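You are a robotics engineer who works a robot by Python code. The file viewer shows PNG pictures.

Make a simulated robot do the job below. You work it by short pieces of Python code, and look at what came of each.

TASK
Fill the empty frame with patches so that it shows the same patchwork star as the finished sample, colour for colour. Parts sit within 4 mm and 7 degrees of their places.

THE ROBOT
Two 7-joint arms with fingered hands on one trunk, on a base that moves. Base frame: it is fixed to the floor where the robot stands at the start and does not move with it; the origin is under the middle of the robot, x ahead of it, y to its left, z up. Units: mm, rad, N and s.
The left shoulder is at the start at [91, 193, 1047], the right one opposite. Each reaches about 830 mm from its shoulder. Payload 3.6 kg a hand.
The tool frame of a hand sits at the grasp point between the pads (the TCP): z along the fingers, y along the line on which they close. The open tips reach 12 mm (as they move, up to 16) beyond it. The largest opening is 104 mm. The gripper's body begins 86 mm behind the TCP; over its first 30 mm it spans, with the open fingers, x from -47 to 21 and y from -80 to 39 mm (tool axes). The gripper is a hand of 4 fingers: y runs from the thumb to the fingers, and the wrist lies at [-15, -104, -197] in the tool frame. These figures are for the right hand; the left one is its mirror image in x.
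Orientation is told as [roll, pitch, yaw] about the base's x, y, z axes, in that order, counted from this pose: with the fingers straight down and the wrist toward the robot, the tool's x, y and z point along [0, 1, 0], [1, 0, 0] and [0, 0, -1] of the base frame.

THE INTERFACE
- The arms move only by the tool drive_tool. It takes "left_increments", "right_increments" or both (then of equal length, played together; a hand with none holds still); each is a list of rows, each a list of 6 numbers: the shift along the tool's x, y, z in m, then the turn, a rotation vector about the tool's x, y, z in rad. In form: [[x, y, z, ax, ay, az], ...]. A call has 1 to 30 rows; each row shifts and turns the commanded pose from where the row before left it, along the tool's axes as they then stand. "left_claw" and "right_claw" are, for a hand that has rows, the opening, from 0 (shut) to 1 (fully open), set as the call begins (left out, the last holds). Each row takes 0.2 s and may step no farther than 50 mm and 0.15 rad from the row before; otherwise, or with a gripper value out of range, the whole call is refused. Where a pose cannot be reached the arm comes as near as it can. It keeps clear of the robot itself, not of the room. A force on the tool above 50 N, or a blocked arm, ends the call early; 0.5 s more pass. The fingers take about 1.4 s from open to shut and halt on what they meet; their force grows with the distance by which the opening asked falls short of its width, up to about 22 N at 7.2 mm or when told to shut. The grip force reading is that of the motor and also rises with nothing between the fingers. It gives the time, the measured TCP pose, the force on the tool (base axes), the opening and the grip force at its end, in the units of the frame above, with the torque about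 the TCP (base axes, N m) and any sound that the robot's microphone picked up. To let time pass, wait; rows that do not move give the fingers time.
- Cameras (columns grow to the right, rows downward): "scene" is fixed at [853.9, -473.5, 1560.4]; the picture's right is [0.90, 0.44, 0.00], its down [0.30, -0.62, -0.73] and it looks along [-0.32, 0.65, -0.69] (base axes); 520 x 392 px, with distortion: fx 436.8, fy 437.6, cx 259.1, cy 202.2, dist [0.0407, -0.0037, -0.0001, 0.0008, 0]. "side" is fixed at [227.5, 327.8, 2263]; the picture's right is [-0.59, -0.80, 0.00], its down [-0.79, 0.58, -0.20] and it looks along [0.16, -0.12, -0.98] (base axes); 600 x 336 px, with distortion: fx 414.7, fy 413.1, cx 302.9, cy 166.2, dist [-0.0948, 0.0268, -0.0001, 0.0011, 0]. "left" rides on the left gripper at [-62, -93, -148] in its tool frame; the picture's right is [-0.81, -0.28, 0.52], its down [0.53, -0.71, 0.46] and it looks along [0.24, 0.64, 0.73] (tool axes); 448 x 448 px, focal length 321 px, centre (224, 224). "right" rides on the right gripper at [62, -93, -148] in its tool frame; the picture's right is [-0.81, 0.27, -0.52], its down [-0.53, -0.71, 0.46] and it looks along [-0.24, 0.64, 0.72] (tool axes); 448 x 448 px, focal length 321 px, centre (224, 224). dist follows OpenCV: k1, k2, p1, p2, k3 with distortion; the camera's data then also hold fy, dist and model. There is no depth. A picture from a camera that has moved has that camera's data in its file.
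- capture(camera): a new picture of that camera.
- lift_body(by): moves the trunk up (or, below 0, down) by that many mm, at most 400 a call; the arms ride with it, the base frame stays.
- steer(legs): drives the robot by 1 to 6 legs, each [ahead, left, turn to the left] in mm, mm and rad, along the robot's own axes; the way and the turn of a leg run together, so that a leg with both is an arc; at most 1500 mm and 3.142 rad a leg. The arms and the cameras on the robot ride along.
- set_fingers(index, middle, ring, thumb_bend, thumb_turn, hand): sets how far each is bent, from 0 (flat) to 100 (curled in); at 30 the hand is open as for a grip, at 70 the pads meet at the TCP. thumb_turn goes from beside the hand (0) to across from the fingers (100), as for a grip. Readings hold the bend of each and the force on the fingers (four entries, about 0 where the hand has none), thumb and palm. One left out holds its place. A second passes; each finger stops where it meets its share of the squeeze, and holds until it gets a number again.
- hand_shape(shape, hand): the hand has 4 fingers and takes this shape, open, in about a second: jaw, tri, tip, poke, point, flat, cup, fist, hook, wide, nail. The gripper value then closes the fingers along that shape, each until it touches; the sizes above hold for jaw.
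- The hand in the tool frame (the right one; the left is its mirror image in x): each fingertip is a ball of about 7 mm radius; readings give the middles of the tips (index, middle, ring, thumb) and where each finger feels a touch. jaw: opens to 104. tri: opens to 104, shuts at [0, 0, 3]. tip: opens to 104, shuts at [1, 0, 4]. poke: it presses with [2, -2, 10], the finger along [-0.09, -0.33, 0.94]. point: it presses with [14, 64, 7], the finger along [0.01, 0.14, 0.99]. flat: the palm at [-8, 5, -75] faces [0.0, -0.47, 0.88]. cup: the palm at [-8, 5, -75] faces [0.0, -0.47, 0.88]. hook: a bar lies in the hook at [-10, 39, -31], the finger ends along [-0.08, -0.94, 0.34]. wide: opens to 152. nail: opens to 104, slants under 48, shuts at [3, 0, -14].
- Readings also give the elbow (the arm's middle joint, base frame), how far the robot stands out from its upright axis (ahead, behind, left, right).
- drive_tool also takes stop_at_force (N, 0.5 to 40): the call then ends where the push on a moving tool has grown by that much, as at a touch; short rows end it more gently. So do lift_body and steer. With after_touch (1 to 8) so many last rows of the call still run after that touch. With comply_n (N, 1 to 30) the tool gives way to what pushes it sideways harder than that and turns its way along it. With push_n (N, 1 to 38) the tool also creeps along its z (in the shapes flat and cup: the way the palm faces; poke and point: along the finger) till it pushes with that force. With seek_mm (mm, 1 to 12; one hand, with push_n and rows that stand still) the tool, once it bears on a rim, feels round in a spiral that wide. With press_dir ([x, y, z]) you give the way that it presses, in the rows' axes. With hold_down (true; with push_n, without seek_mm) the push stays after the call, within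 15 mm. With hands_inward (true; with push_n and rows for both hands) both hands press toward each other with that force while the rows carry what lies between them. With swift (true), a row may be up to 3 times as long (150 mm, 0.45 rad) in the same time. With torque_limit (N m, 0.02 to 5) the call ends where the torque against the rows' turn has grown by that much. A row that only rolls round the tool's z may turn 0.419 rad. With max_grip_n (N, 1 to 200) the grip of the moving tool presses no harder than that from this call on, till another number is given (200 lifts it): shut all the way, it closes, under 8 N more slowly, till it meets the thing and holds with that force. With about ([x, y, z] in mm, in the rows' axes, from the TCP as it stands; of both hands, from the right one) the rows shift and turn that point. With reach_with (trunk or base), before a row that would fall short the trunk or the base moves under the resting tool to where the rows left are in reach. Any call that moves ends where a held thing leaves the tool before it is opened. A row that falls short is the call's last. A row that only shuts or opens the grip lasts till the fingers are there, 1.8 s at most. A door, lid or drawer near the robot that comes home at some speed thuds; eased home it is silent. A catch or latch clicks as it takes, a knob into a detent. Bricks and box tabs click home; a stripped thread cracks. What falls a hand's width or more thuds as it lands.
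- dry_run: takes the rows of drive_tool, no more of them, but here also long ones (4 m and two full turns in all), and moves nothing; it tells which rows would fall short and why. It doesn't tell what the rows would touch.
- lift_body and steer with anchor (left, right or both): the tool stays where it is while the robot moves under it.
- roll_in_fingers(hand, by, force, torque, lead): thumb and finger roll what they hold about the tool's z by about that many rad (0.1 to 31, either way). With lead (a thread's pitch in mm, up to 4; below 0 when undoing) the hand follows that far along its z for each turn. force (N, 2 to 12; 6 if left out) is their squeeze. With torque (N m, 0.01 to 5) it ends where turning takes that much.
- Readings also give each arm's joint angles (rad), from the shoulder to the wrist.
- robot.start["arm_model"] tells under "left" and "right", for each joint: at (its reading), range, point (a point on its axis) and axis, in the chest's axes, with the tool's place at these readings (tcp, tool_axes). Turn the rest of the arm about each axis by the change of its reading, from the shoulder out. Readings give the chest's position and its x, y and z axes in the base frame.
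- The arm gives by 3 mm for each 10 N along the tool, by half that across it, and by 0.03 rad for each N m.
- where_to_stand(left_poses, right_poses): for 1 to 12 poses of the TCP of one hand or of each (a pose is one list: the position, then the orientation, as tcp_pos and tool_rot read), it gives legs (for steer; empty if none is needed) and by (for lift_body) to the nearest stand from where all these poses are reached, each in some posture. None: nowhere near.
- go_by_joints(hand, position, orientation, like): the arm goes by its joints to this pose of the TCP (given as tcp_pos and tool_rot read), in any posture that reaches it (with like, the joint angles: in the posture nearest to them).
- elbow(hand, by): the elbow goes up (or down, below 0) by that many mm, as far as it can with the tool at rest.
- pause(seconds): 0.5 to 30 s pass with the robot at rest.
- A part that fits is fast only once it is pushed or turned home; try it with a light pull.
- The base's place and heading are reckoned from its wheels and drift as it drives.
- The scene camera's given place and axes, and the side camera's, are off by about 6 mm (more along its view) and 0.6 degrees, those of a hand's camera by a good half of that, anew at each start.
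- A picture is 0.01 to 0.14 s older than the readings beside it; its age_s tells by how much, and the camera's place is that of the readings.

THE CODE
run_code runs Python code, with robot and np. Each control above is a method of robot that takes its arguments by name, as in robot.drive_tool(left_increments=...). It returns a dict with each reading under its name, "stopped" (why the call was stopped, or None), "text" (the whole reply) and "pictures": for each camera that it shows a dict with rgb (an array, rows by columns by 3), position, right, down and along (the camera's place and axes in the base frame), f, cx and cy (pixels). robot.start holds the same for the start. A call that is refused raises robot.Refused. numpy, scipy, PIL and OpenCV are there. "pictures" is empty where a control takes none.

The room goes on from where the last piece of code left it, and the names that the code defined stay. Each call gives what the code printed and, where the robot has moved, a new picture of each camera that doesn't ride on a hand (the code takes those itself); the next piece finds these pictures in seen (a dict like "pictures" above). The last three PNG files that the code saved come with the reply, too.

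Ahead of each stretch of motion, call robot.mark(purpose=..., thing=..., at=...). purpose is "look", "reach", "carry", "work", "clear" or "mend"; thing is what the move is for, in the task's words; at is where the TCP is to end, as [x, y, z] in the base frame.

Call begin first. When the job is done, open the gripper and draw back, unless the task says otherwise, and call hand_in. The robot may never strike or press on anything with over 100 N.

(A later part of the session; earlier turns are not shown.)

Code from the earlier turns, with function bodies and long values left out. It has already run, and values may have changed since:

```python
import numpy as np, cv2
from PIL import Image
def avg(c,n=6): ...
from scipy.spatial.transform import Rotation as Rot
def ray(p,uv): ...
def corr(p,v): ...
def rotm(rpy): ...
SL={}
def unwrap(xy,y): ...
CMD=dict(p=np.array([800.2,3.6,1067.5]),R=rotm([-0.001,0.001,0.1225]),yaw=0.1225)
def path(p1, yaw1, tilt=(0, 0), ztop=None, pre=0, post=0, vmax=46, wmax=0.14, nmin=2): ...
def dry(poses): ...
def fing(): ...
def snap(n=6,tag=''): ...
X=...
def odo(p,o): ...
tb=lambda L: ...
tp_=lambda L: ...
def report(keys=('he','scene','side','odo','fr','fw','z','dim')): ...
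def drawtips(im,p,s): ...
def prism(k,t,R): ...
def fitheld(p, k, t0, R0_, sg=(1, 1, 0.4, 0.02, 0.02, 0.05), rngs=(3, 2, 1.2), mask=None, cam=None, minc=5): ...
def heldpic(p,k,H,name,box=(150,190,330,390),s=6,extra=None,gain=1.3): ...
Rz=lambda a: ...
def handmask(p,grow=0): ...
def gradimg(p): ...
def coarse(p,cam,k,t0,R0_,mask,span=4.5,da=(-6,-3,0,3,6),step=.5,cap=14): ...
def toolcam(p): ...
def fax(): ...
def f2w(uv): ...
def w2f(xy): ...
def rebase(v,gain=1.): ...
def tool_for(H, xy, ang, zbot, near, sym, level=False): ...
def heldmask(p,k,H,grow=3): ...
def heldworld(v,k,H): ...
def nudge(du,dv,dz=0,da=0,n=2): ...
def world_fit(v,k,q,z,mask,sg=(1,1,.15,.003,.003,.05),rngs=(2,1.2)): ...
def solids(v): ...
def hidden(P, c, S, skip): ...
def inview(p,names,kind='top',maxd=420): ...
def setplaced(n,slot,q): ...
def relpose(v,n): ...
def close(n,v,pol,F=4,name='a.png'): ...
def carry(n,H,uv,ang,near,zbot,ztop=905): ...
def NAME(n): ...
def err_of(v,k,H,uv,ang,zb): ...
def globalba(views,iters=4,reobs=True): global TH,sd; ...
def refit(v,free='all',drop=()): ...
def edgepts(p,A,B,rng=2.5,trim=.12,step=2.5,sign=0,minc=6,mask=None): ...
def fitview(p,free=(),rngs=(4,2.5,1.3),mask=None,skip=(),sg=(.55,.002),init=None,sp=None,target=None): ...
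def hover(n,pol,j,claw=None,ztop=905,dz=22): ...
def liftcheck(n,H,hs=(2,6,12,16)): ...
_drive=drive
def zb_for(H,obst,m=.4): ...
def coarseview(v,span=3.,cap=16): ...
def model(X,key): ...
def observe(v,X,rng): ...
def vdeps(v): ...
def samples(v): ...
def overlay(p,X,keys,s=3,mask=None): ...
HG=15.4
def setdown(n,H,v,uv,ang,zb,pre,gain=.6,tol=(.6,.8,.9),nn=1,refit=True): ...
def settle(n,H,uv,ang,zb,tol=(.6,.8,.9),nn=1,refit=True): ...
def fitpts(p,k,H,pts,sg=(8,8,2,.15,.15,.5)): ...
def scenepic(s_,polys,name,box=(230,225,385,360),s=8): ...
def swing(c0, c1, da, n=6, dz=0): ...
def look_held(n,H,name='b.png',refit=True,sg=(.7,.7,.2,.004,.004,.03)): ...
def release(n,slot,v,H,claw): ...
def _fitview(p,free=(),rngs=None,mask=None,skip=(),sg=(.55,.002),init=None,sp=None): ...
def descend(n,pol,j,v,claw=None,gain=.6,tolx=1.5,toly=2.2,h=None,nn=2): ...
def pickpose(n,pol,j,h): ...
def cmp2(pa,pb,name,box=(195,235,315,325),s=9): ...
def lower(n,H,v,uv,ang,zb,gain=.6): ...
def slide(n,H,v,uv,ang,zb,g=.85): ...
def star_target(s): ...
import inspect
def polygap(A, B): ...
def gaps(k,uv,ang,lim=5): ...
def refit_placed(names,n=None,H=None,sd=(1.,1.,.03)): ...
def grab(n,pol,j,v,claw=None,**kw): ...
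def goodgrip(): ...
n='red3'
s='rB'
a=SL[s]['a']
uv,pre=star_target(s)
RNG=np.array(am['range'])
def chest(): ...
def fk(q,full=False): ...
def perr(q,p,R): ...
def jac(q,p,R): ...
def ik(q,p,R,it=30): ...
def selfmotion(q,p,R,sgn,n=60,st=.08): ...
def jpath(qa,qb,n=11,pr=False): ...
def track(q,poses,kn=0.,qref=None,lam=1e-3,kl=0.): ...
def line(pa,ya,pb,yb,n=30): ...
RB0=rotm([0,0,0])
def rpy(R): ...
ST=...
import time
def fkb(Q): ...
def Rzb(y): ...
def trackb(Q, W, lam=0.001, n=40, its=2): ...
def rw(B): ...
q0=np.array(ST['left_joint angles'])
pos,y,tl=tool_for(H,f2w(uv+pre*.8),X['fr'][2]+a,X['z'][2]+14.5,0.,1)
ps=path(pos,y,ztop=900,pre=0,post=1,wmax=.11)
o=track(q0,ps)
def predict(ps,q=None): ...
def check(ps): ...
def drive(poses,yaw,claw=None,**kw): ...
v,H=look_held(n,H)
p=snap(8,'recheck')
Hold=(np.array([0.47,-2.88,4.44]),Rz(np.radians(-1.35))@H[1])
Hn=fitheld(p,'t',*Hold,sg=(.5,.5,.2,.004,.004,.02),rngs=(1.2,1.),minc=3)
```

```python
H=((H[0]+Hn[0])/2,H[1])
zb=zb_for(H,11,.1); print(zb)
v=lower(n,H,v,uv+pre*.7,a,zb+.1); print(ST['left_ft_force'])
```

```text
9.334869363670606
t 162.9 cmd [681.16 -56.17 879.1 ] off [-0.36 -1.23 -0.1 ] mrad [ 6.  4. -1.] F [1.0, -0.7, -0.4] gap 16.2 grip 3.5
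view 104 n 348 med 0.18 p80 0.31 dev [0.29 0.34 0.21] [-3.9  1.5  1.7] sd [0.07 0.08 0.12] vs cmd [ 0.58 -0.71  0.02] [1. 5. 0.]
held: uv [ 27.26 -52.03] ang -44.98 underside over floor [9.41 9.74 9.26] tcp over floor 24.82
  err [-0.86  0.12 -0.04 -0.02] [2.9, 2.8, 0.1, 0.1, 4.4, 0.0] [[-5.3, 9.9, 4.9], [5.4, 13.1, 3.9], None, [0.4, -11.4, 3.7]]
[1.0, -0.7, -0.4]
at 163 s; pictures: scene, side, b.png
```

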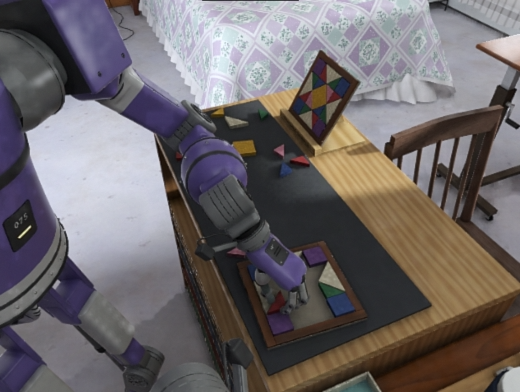

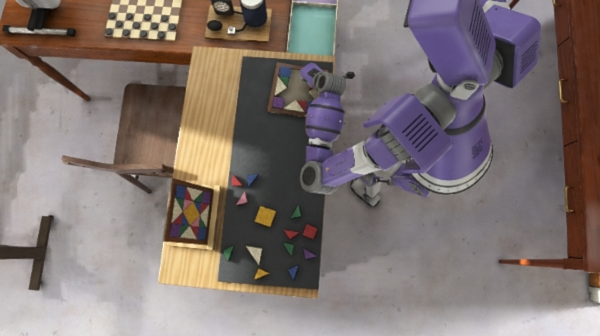

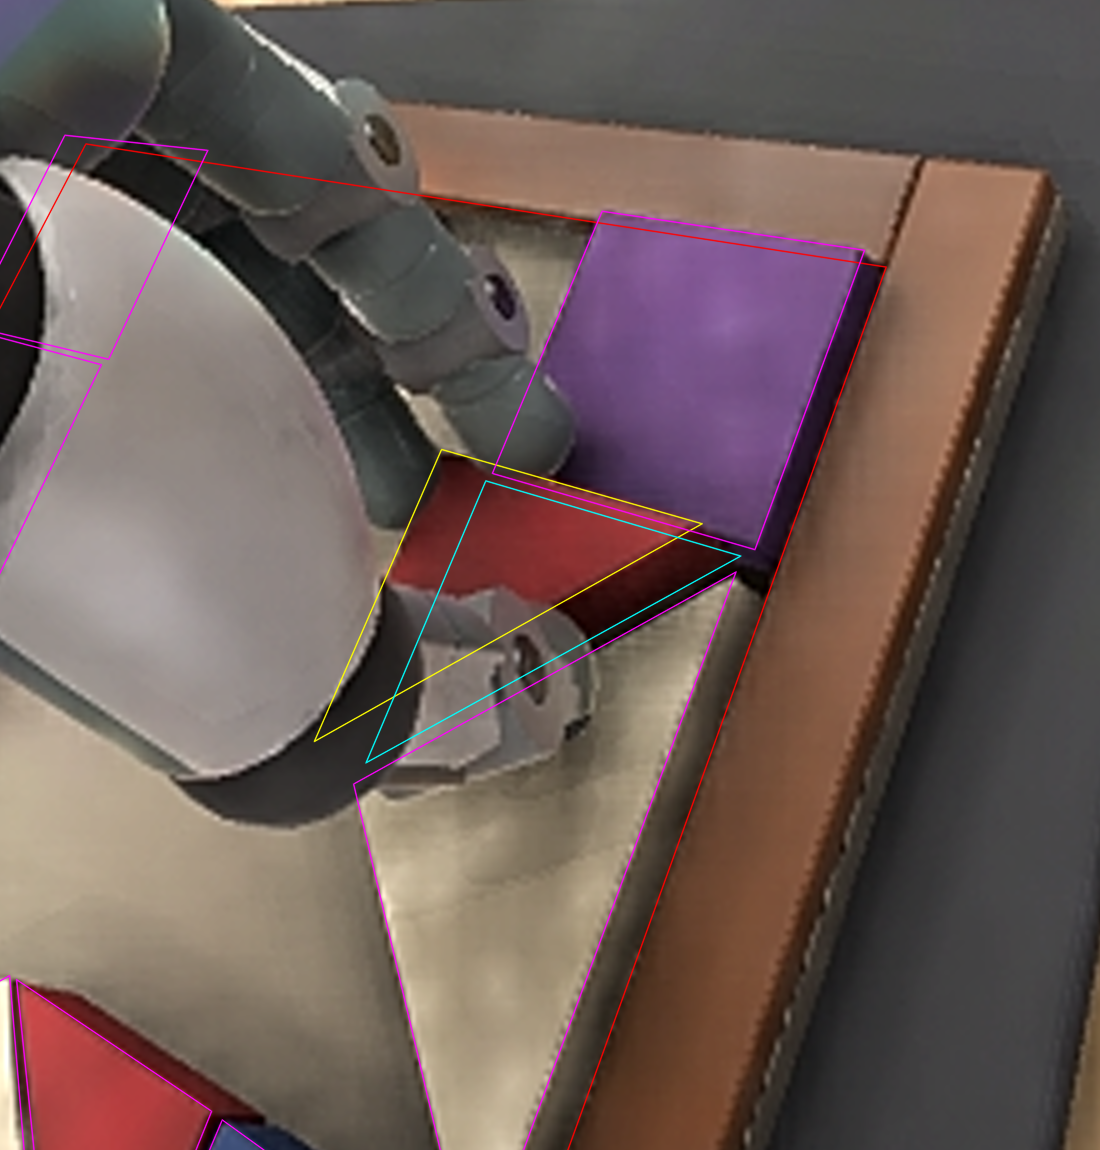

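```python
def okdrop(e,uv,a,k='t',tol=1.1,rim=.15):
    g=gaps(k,np.array(uv)-e[:2],a-np.radians(e[3])); print('  now',g); return np.linalg.norm(e[:2])<tol and e[2]>-.9 and g['rim']>rim
v,e=slide(n,H,v,uv,a,zb,g=1.); print(ST['left_ft_force'])
if okdrop(e,uv,a):
    v=release(n,s,v,H,.27); v=refit_placed(['cream1','purple2','red3'])
```

```text
t 163.7 cmd [679.57 -57.69 879.01] off [-1.07 -0.11 -0.01] mrad [ 6.  4. -1.] F [-0.5, 0.0, 0.1] gap 16.2 grip 4.1
view 105 n 344 med 0.19 p80 0.3 dev [ 0.75 -0.18 -0.  ] [-3.5  2.4  2.2] sd [0.07 0.08 0.13] vs cmd [ 0.07 -0.31  0.68] [1. 6. 1.]
held: uv [ 26.59 -54.31] ang -44.96 underside over floor [ 9.97 10.31  9.83] tcp over floor 25.39
  err [ 0.65  0.09 -0.7  -0.04] [2.9, 2.8, 0.1, 0.0, 4.3, 0.0] [[-4.3, 9.3, 3.9], [4.9, 13.2, 4.5], None, [-0.6, -11.4, 4.0]]
[-0.5, 0.0, 0.1]
  now {'purple2': 1.5, 'cream1': 0.2, 'rim': 0.6}
t 165.2 cmd [679.57 -57.69 879.01] off [-1.07 -0.21 -0.01] mrad [ 6.  4. -1.] F [0.3, 0.6, -0.9] gap 28.7 grip 0.1
coarse 15.3 [0.  0.5] -3.0
view 106 n 354 med 0.22 p80 0.42 dev [ 0.76 -0.2  -0.02] [-3.1  3.3  2.3] sd [0.08 0.08 0.13] vs cmd [ 0.08 -0.45  0.65] [1. 7. 1.]
PLACED red3 rB [ 26.63 -53.87] off [-0.03 -0.54] -1.4 [1.03 1.11 0.03] [0.0, 0.0, 0.0, 0.1, 0.0, 0.0]
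coarse 16.4 [-0.5  0. ] 0.0
coarse 17.0 [0.5 0. ] 0.0
coarse 15.3 [ 0.5 -0.5] 0.0
view 107 n 355 med 0.15 p80 0.3 dev [ 0.67 -0.32  0.09] [-3.3  2.6  2.2] sd [0.08 0.1  0.16] vs cmd [-0.08 -0.2   0.25] [0. 1. 0.]
cream1 [ -1.3  -66.07] -0.6 [0.15 0.13 0.  ]
purple2 [ 60.57 -60.38] -0.2 [0.16 0.14 0.01]
red3 [ 26.63 -53.9 ] -1.8 [0.69 0.75 0.02]
at 165 s; pictures: scene, side, b.png, c.png
```

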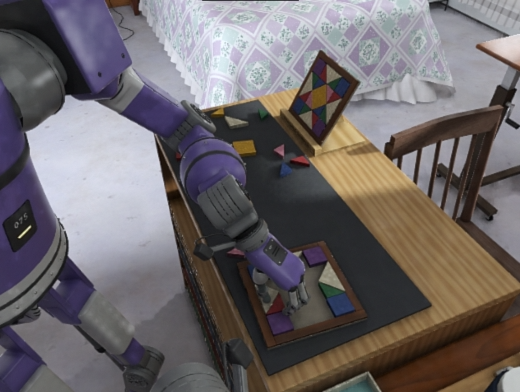

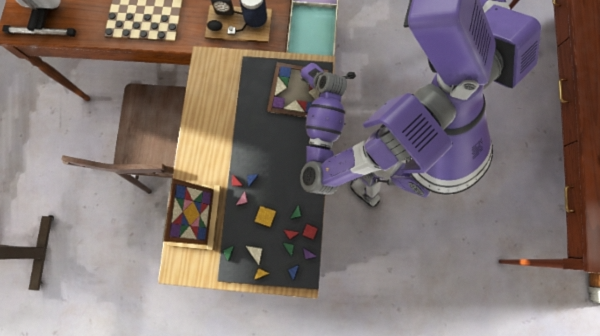

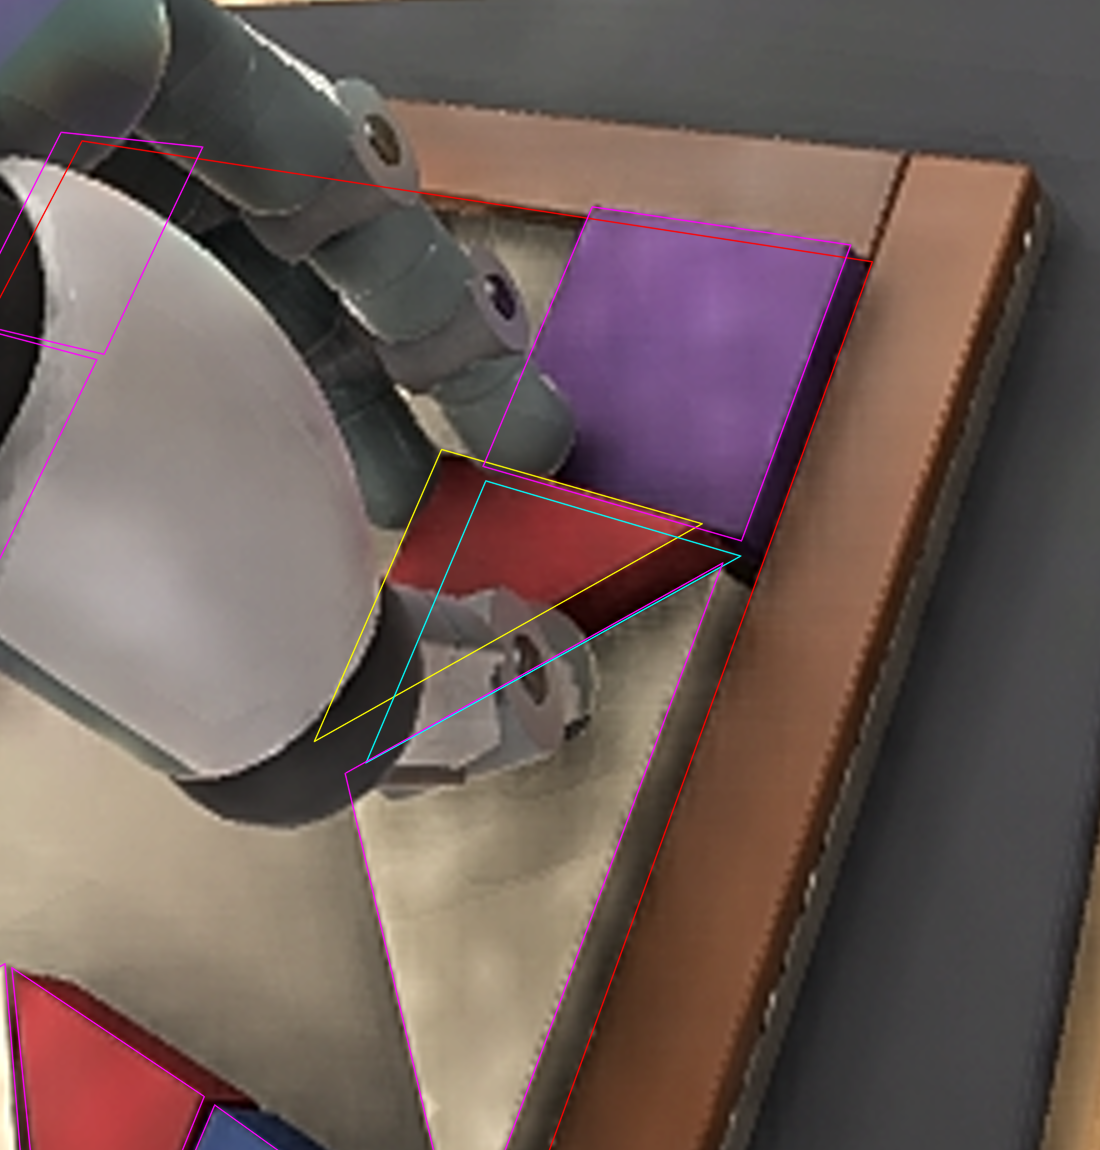

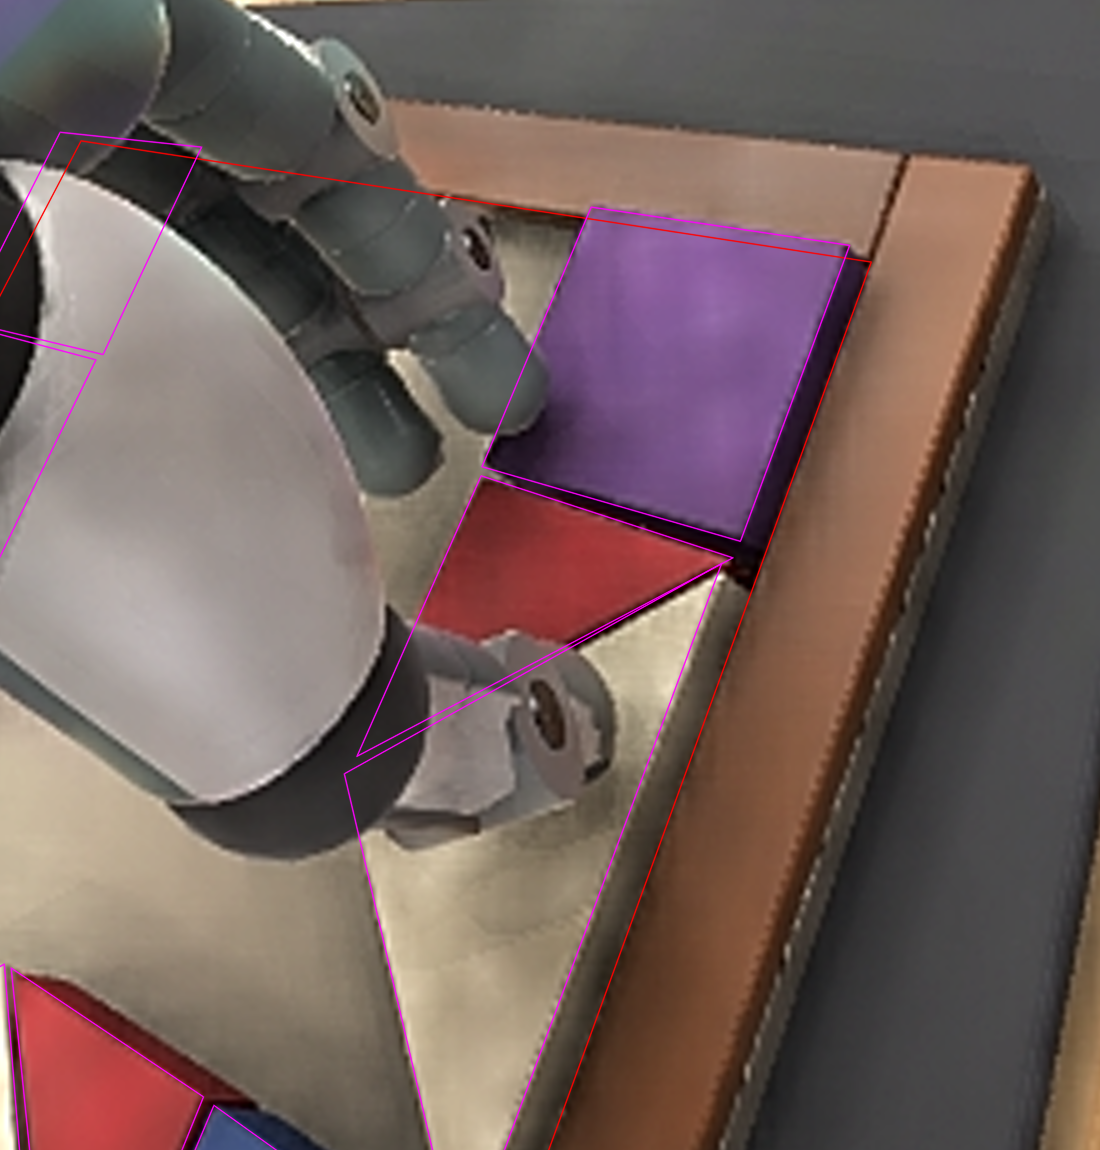

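```python
PLAN=[('green1',0,0,'gL',-1),('cream4',1,0,'cR',-46),('green4',1,0,'gR',-1),('green2',1,0,'gB',-91),('red4',1,0,'rT',-1),('red1',0,0,'rR',89),('blue1',0,0,'bTL',89),('blue2',0,0,'bBR',-91),('pink1',1,0,'pBL',-1),('pink2',0,0,'pTR',-1),('yellow',0,3,'Y',-1)]
def leg(q,wa,wb,lam=1e-3):
    Q=q[None].copy(); out=[]
    ws=np.linspace(wa,wb,13)
    for i in range(12):
        Q,*_=trackb(Q,np.stack([ws[i],ws[i+1]])[None],n=3,lam=lam); out.append(Q[0])
    o=np.array(out); return o[-1],np.minimum(o-RNG[:,0],RNG[:,1]-o).min(),o[:,5].max(),np.abs(np.diff(o,axis=0)).max()
def simplan(plan):
    q=np.array(ST['left_joint angles']); w=np.r_[CMD['p'][:2],895,CMD['yaw']]
    for n_,pol,j,s_,yw in plan:
        pos,y=pickpose(n_,pol,j,HG); w1=np.r_[pos[:2],885,y]; q,m,j6,st=leg(q,w,w1); print('%-7s pick  %4d'%(n_,np.degrees(y)),q,'margin %.2f j6 %.2f step %.2f'%(m,j6,st))
        w=np.r_[f2w(SL[s_]['uv'])[:2],885,np.radians(yw)]; q,m,j6,st=leg(q,w1,w); print('%-7s place %4d'%(s_,yw),q,'margin %.2f j6 %.2f step %.2f'%(m,j6,st))
simplan(PLAN)
```

```text
green1  pick    34 [ 2.3   1.98 -2.41  0.97 -0.94  0.6   2.3 ] margin -0.08 j6 0.60 step 0.79
gL      place   -1 [ 1.93  1.11 -2.37  2.1  -2.81  0.73  4.7 ] margin -1.70 j6 0.73 step 0.58
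cream4  pick    88 [ 1.84  2.19 -2.2   1.74 -2.53  0.75  4.73] margin -1.76 j6 0.87 step 0.15
cR      place  -46 [ 2.08  0.63 -2.57  1.75 -2.31  0.06  4.  ] margin -1.70 j6 0.73 step 0.29
green4  pick    85 [ 1.61  2.37 -2.28  2.09 -2.91  0.72  5.09] margin -2.08 j6 0.79 step 0.22
gR      place   -1 [ 1.93  0.68 -2.35  2.05 -2.74  0.92  5.  ] margin -2.21 j6 1.25 step 0.24
green2  pick    21 [ 1.56  2.35 -2.28  2.11 -2.96  0.07  4.24] margin -2.02 j6 0.99 step 0.28
gB      place  -91 [-0.96  2.49  0.35  1.79 -3.13 -0.46  4.15] margin -1.20 j6 0.05 step 0.63
red4    pick   -47 [ 0.22  1.85 -1.58  1.4  -2.66 -1.07  3.37] margin -1.11 j6 -0.40 step 0.27
rT      place   -1 [ 0.89  1.08 -1.03  1.97 -2.57  0.95  4.01] margin -1.00 j6 0.95 step 0.21
red1    pick    95 [ 0.6   1.48 -0.86  1.71 -2.41  1.29  5.2 ] margin -2.20 j6 1.29 step 0.14
rR      place   89 [ 1.11  0.35 -1.08  1.5  -2.79  2.09  5.35] margin -2.34 j6 2.09 step 0.11
blue1   pick    16 [ 0.72  1.79 -1.35  1.82 -3.    0.13  4.76] margin -2.28 j6 2.05 step 0.23
bTL     place   89 [ 1.01  0.6  -1.07  1.78 -2.72  2.11  5.4 ] margin -2.40 j6 2.11 step 0.20
blue2   pick    34 [ 0.41  1.81 -2.19  1.51 -4.66  1.05  6.81] margin -3.81 j6 2.06 step 0.33
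bBR     place  -91 [-0.96  2.81  0.18  1.58 -5.72  0.64  6.98] margin -3.97 j6 0.97 step 0.55
pink1   pick    21 [ 0.3   1.86 -1.17  1.64 -4.78  0.21  6.71] margin -3.94 j6 0.54 step 0.22
pBL     place   -1 [-0.93  2.57  0.26  2.22 -3.09  0.84  5.52] margin -3.25 j6 0.84 step 0.29
pink2   pick   -27 [-0.77  2.24 -0.1   2.36 -3.75  0.61  5.33] margin -2.51 j6 0.83 step 0.06
pTR     place   -1 [-0.92  2.72  0.28  1.96 -3.    0.62  5.58] margin -2.58 j6 0.67 step 0.06
yellow  pick    35 [ 0.01  1.99 -1.28  1.88 -4.22  0.61  6.42] margin -3.42 j6 0.75 step 0.20
Y       place   -1 [-0.95  2.57  0.34  2.1  -2.99  0.74  5.43] margin -3.25 j6 0.79 step 0.22
at 165 s; pictures: none, as the robot has not moved
```

```python
def trackc(Q,wa,wb,Bg,n=24,lam=1e-3):
    Q=Q.copy(); B=len(Q); mm=np.full(B,9.); j6=np.full(B,-9.); L=np.zeros(B); mx=np.zeros(B); ez=np.full(B,9e3)
    for s in np.linspace(0,1,n+1)[1:]:
        w=wa+(wb-wa)*s+4*s*(1-s)*Bg; Rt=Rzb(w[:,3])@RB0; Qp=Q.copy()
        for it in range(2):
            p,R,J,pts=fkb(Q); E=Rt@R.transpose(0,2,1); e=np.c_[(w[:,:3]-p)/300,.5*(E[:,2,1]-E[:,1,2]),.5*(E[:,0,2]-E[:,2,0]),.5*(E[:,1,0]-E[:,0,1])]
            d=(J.transpose(0,2,1)@np.linalg.solve(J@J.transpose(0,2,1)+lam*np.eye(6),e[...,None]))[...,0]; Q=Q+d*np.minimum(1,.3/np.abs(d).max(1))[:,None]
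        st=np.linalg.norm(Q-Qp,axis=1); L+=st; mx=np.maximum(mx,st); j6=np.maximum(j6,Q[:,5]); mm=np.minimum(mm,np.minimum(Q-RNG[:,0],RNG[:,1]-Q).min(1)); ez=np.minimum(ez,pts[:,3,2])
    return Q,mm,j6,L,mx,ez
def bulges(wa,wb):
    d=(wb-wa)[:2]; Ld=np.linalg.norm(d); nrm=np.array([-d[1],d[0]])/Ld
    return np.array([[*(nrm*b),0,y] for b in np.array([-.25,-.12,0,.12,.25])*min(Ld,500) for y in(-.9,-.6,-.3,0,.3,.6,.9)])
def beam(plan,K=60,q=None,w=None,J6=-.38,verbose=True,start_held=False):
    Q=np.array([ST['left_joint angles'] if q is None else q]); w=np.r_[CMD['p'][:2],895,CMD['yaw']] if w is None else w; C=np.zeros(1); Hs=[[]]; names=[]
    for i,(n_,pol,j,s_,yw) in enumerate(plan):
        pos,y=pickpose(n_,pol,j,HG)
        for nm,w1 in((n_,np.r_[pos[:2],880,y]),(s_,np.r_[f2w(SL[s_]['uv'])[:2],885,np.radians(yw)])):
            if start_held and i==0 and nm==n_: continue
            Bg=bulges(w,w1); I,Jn=np.meshgrid(np.arange(len(Q)),np.arange(len(Bg)),indexing='ij'); I=I.ravel(); Jn=Jn.ravel()
            Q2,mm,j6,L,mx,ez=trackc(Q[I],w,w1,Bg[Jn]); j6q=np.maximum(J6,Q[I,5])
            c=C[I]+L+np.linalg.norm(Bg[Jn,:2],axis=1)/120+np.abs(Bg[Jn,3])*1.2+40*np.clip(j6-j6q,0,1)+20*np.clip(Q2[:,5]-J6,0,1)+60*np.clip(.12-mm,0,1)+10*np.clip(mx-.35,0,1)+.1*np.clip(950-ez,0,99)
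            o=np.argsort(c); keep=[]; seen_=set()
            for k in o:
                key=tuple(np.round(Q2[k,[0,1,4]]/.07).astype(int))
                if key in seen_: continue
                seen_.add(key); keep.append(k)
                if len(keep)>=K: break
            Hs=[Hs[I[k]]+[(nm,np.degrees(w1[3]),Bg[Jn[k]],Q2[k],mm[k],j6[k],L[k],ez[k])] for k in keep]; Q=Q2[keep]; C=c[keep]; w=w1
    if verbose:
        print('cost',C[0])
        for h in Hs[0]: print('%-7s %4d'%h[:2],h[2],h[3],'margin %.2f j6 %.2f L %.1f elbow z %d'%h[4:])
    return Hs[0]
t0=time.time(); BM=beam(PLAN); print(time.time()-t0)
```

```text
cost 70.0060839404249
green1    34 [110.65  58.15   0.     0.9 ] [-0.57  1.03  0.82  0.96  1.78 -0.76 -0.74] margin 0.33 j6 -0.57 L 4.8 elbow z 1039
gL        -1 [-104.65  -68.36    0.     -0.3 ] [ 0.26  0.68 -0.18  2.1   0.48 -1.24  0.34] margin 0.16 j6 -0.65 L 3.9 elbow z 1024
cream4    88 [43.95 40.84  0.    0.  ] [-0.44  0.52  1.06  1.73  0.44 -1.17  0.74] margin 0.41 j6 -1.16 L 1.6 elbow z 1029
cR       -46 [-45.4  -39.22   0.     0.  ] [ 0.69  0.58 -0.51  1.75  0.96 -1.21 -0.41] margin 0.11 j6 -1.01 L 3.3 elbow z 1033
green4    85 [-0.  -0.   0.  -0.6] [-0.58  0.17  1.12  2.08  0.46 -1.15  0.65] margin 0.28 j6 -0.76 L 3.8 elbow z 1038
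gR        -1 [40.12 44.61  0.    0.  ] [ 0.41  0.3  -0.35  2.05  0.15 -1.43  0.33] margin 0.19 j6 -1.16 L 2.0 elbow z 976
green2    21 [80.84 94.64  0.   -0.3 ] [-0.78  0.25  1.02  2.1   1.24 -0.92 -0.49] margin 0.37 j6 -0.92 L 2.7 elbow z 982
gB       -91 [0. 0. 0. 0.] [ 0.62  0.73 -0.45  1.79  1.41 -1.5  -1.19] margin 0.30 j6 -0.92 L 2.7 elbow z 1052
red4     -47 [41.29 41.68  0.    0.  ] [-0.75  0.74  1.02  1.39  1.84 -1.54 -1.89] margin 0.40 j6 -1.29 L 2.5 elbow z 1059
rT        -1 [ -67.12 -105.45    0.     -0.3 ] [ 0.36  0.36 -0.02  1.97  0.38 -1.37  0.03] margin 0.14 j6 -1.15 L 3.6 elbow z 982
red1      95 [-0. -0.  0.  0.] [ 0.39  0.34  0.63  1.7  -0.29 -1.58  0.86] margin 0.43 j6 -1.38 L 1.4 elbow z 973
rR        89 [0. 0. 0. 0.] [ 0.69 -0.28 -0.12  1.5  -0.89 -1.86  1.35] margin 0.13 j6 -1.60 L 1.5 elbow z 970
blue1     16 [41.15 26.72  0.    0.  ] [-0.15  0.59  0.75  1.81  0.91 -1.17 -0.3 ] margin 0.17 j6 -1.17 L 3.1 elbow z 969
bTL       89 [-34.26 -20.03   0.     0.  ] [ 0.52 -0.27  0.01  1.78 -0.94 -1.8   1.14] margin 0.13 j6 -1.18 L 3.1 elbow z 957
blue2     34 [ 71.53 102.51   0.     0.  ] [-0.57  0.31  1.44  1.5   1.37 -1.2  -0.89] margin 0.19 j6 -1.14 L 3.9 elbow z 962
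bBR      -91 [0. 0. 0. 0.] [ 0.73  0.47 -0.35  1.58  1.22 -1.68 -1.26] margin 0.33 j6 -1.22 L 2.9 elbow z 1019
pink1     21 [-0. -0.  0.  0.] [-0.13  0.6   0.91  1.63  0.98 -1.19 -0.46] margin 0.35 j6 -1.19 L 2.1 elbow z 1024
pBL       -1 [0. 0. 0. 0.] [ 0.17  0.21 -0.02  2.22  0.22 -1.44  0.02] margin 0.27 j6 -1.20 L 1.7 elbow z 964
pink2    -27 [-0. -0.  0.  0.] [-0.21  0.49  0.24  2.34  0.82 -1.27 -0.41] margin 0.17 j6 -1.27 L 1.0 elbow z 965
pTR       -1 [0. 0. 0. 0.] [ 0.41  0.2  -0.1   1.96  0.21 -1.42  0.04] margin 0.18 j6 -1.28 L 1.2 elbow z 969
yellow    35 [-0. -0.  0.  0.] [-0.38  0.4   1.07  1.87  0.94 -1.13 -0.26] margin 0.30 j6 -1.13 L 1.9 elbow z 969
Y         -1 [0. 0. 0. 0.] [ 0.3   0.22 -0.07  2.1   0.22 -1.43  0.05] margin 0.25 j6 -1.14 L 1.8 elbow z 966
17.31112790107727
at 165 s; pictures: none, as the robot has not moved
```

```python
s1=avg('scene',4); s2=avg('side',4)
Image.fromarray(cv2.resize(np.clip(s1['rgb'][40:200,200:380]*1.3,0,255).astype(np.uint8),None,fx=6,fy=6,interpolation=cv2.INTER_CUBIC)).save('a.png')
Image.fromarray(cv2.resize(np.clip(s2['rgb'][150:310,150:330]*1.3,0,255).astype(np.uint8),None,fx=6,fy=6,interpolation=cv2.INTER_CUBIC)).save('b.png')
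print([k for k in X.keys() if not k.startswith(('p_','q_'))]); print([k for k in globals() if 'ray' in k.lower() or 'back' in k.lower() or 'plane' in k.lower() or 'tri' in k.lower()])
```

```text
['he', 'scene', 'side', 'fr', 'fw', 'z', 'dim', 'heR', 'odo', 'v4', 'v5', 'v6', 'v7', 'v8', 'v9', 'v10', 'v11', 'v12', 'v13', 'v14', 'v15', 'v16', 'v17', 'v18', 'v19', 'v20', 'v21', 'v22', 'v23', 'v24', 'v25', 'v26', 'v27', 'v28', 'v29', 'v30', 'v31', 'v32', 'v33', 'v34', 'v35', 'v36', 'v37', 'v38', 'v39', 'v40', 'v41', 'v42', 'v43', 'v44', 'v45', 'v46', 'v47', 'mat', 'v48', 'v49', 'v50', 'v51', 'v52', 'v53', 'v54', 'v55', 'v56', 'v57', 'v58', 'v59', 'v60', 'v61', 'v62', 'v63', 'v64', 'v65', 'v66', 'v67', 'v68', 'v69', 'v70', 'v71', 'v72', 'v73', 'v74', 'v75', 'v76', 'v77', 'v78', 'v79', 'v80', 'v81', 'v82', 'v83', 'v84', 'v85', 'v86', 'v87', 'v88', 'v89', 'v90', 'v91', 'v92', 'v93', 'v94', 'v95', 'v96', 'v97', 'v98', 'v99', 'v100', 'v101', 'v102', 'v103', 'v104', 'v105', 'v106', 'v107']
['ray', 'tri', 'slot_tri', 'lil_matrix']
at 165 s; pictures: a.png, b.png
```

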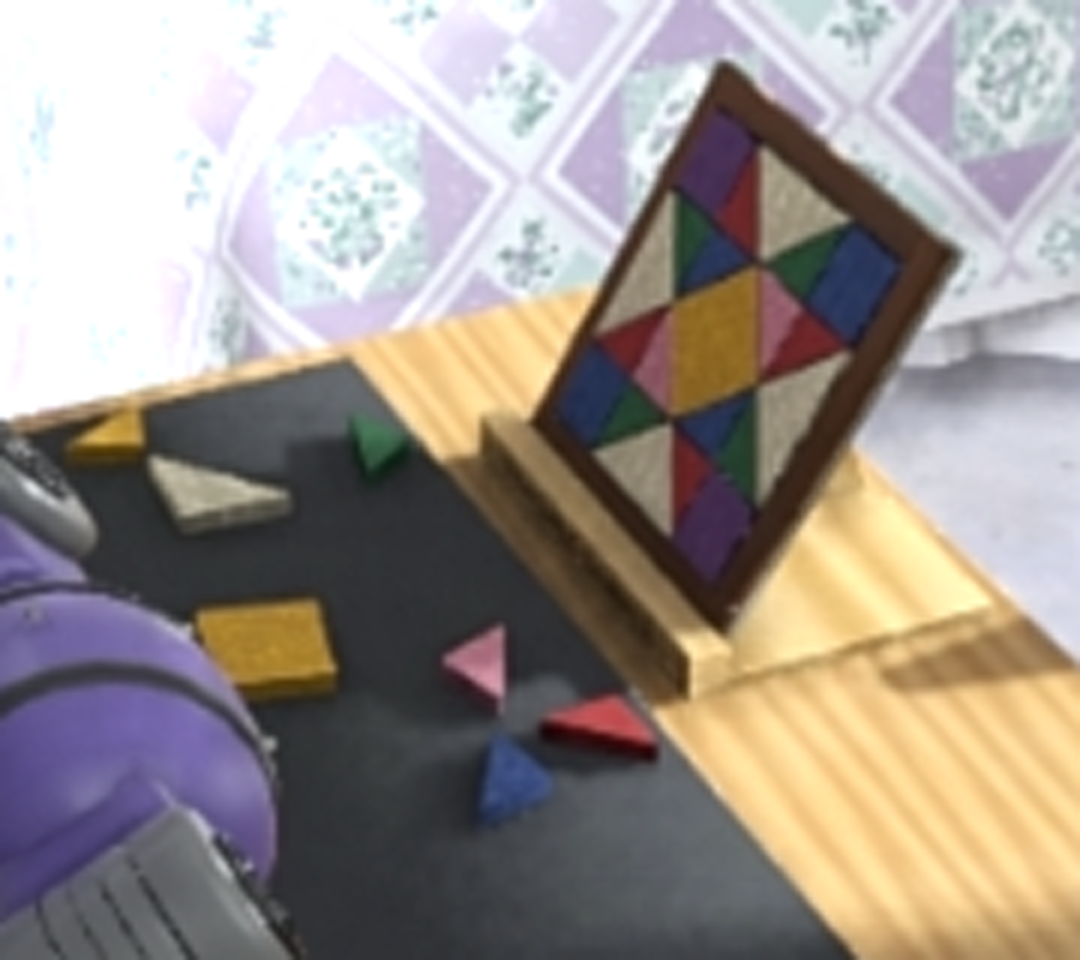

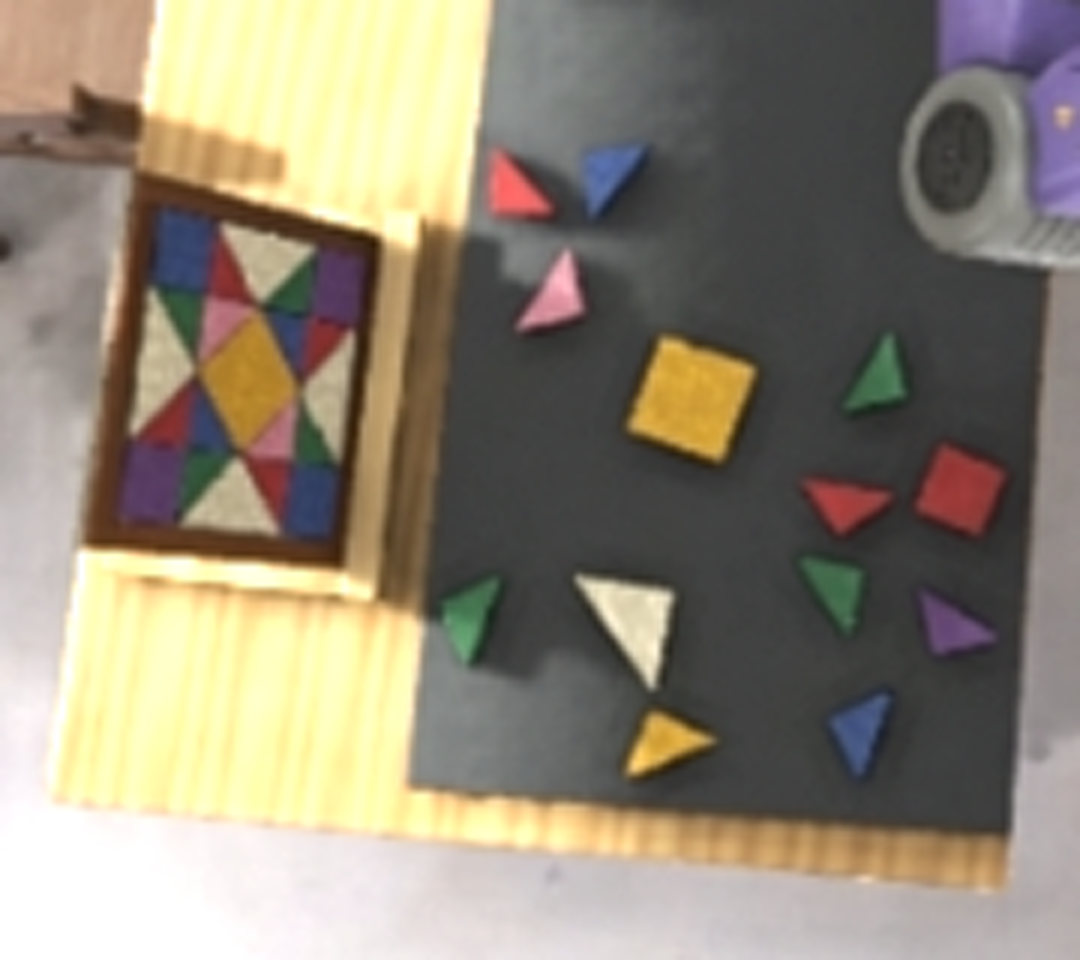

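```python
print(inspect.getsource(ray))
c1=odo(corr(s1,X['scene']),X['odo']); c2=odo(corr(s2,X['side']),X['odo'])
def tri2(a,b):
    A=np.zeros((3,3)); bb=np.zeros(3)
    for c,uv_ in((c1,np.array(a)/6+[200,40]-.42),(c2,np.array(b)/6+[150,150]-.42)):
        d=np.ravel(ray(c,uv_))[-3:]; d=d/np.linalg.norm(d); M=np.eye(3)-np.outer(d,d); A+=M; bb+=M@c['position']
    return np.linalg.solve(A,bb)
STD=np.array([tri2(*x) for x in[((483,420),(378,598)),((690,655),(420,212)),((533,422),(335,568)),((722,635),(380,235)),((722,60),(85,545)),((960,250),(135,175))]]); print(STD.round())
```

```text
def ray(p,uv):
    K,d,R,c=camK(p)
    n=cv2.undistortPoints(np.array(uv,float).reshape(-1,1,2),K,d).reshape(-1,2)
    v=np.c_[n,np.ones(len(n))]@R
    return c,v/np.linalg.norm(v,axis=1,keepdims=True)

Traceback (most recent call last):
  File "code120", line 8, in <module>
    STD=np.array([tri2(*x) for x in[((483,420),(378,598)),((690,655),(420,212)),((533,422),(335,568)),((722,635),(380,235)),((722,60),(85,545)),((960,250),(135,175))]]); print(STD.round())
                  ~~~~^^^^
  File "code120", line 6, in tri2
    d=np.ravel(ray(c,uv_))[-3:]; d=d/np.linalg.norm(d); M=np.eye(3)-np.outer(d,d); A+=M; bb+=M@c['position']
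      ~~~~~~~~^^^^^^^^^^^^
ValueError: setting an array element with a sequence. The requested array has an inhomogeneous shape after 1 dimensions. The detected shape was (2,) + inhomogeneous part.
at 165 s; pictures: none, as the robot has not moved
```

```python
def tri2(a,b):
    A=np.zeros((3,3)); bb=np.zeros(3)
    for c,uv_ in((c1,np.array(a)/6+[200,40]-.42),(c2,np.array(b)/6+[150,150]-.42)):
        o,d=ray(c,uv_); d=d[0]; M=np.eye(3)-np.outer(d,d); A+=M; bb+=M@o
    return np.linalg.solve(A,bb)
STD=np.array([tri2(*x) for x in[((483,420),(378,598)),((690,655),(420,212)),((533,422),(335,568)),((722,635),(380,235)),((722,60),(85,545)),((960,250),(135,175))]]); print(STD.round())
from scipy.spatial import cKDTree
g_=np.linspace(0,1,25)[:,None]
SP=np.concatenate([STD[0]+(STD[1]-STD[0])*g_]+[(STD[2]+(STD[3]-STD[2])*g_)*(1-f)+(STD[4]+(STD[5]-STD[4])*g_)*f for f in np.linspace(0,1,20)]); SPT=cKDTree(SP)
HPT=np.array([[x,y,z] for x in(-24,47) for y,z in((-35,10),(35,10),(60,-40),(68,-70),(-68,-60),(-80,-100),(45,-110),(-130,-200),(-50,-220))]+[[-62,-93,-148],[-90,-120,-170]],float)
def standclear(w):
    R=Rzb(w[:,3])@RB0; P=np.einsum('bij,nj->bni',R,HPT)+w[:,None,:3]; return SPT.query(P.reshape(-1,3))[0].reshape(len(w),-1).min(1)
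for n_,pol,j,s_,yw in PLAN:
    pos,y=pickpose(n_,pol,j,HG); print(n_,standclear(np.r_[pos,y][None]).round())
```

```text
[[ 407.  568.  860.]
 [ 571.  424.  866.]
 [ 433.  576.  861.]
 [ 576.  451.  860.]
 [ 491.  643. 1029.]
 [ 636.  522. 1025.]]
green1 [25.]
cream4 [99.]
green4 [200.]
green2 [201.]
red4 [206.]
red1 [16.]
blue1 [51.]
blue2 [224.]
pink1 [33.]
pink2 [326.]
yellow [103.]
at 165 s; pictures: none, as the robot has not moved
```

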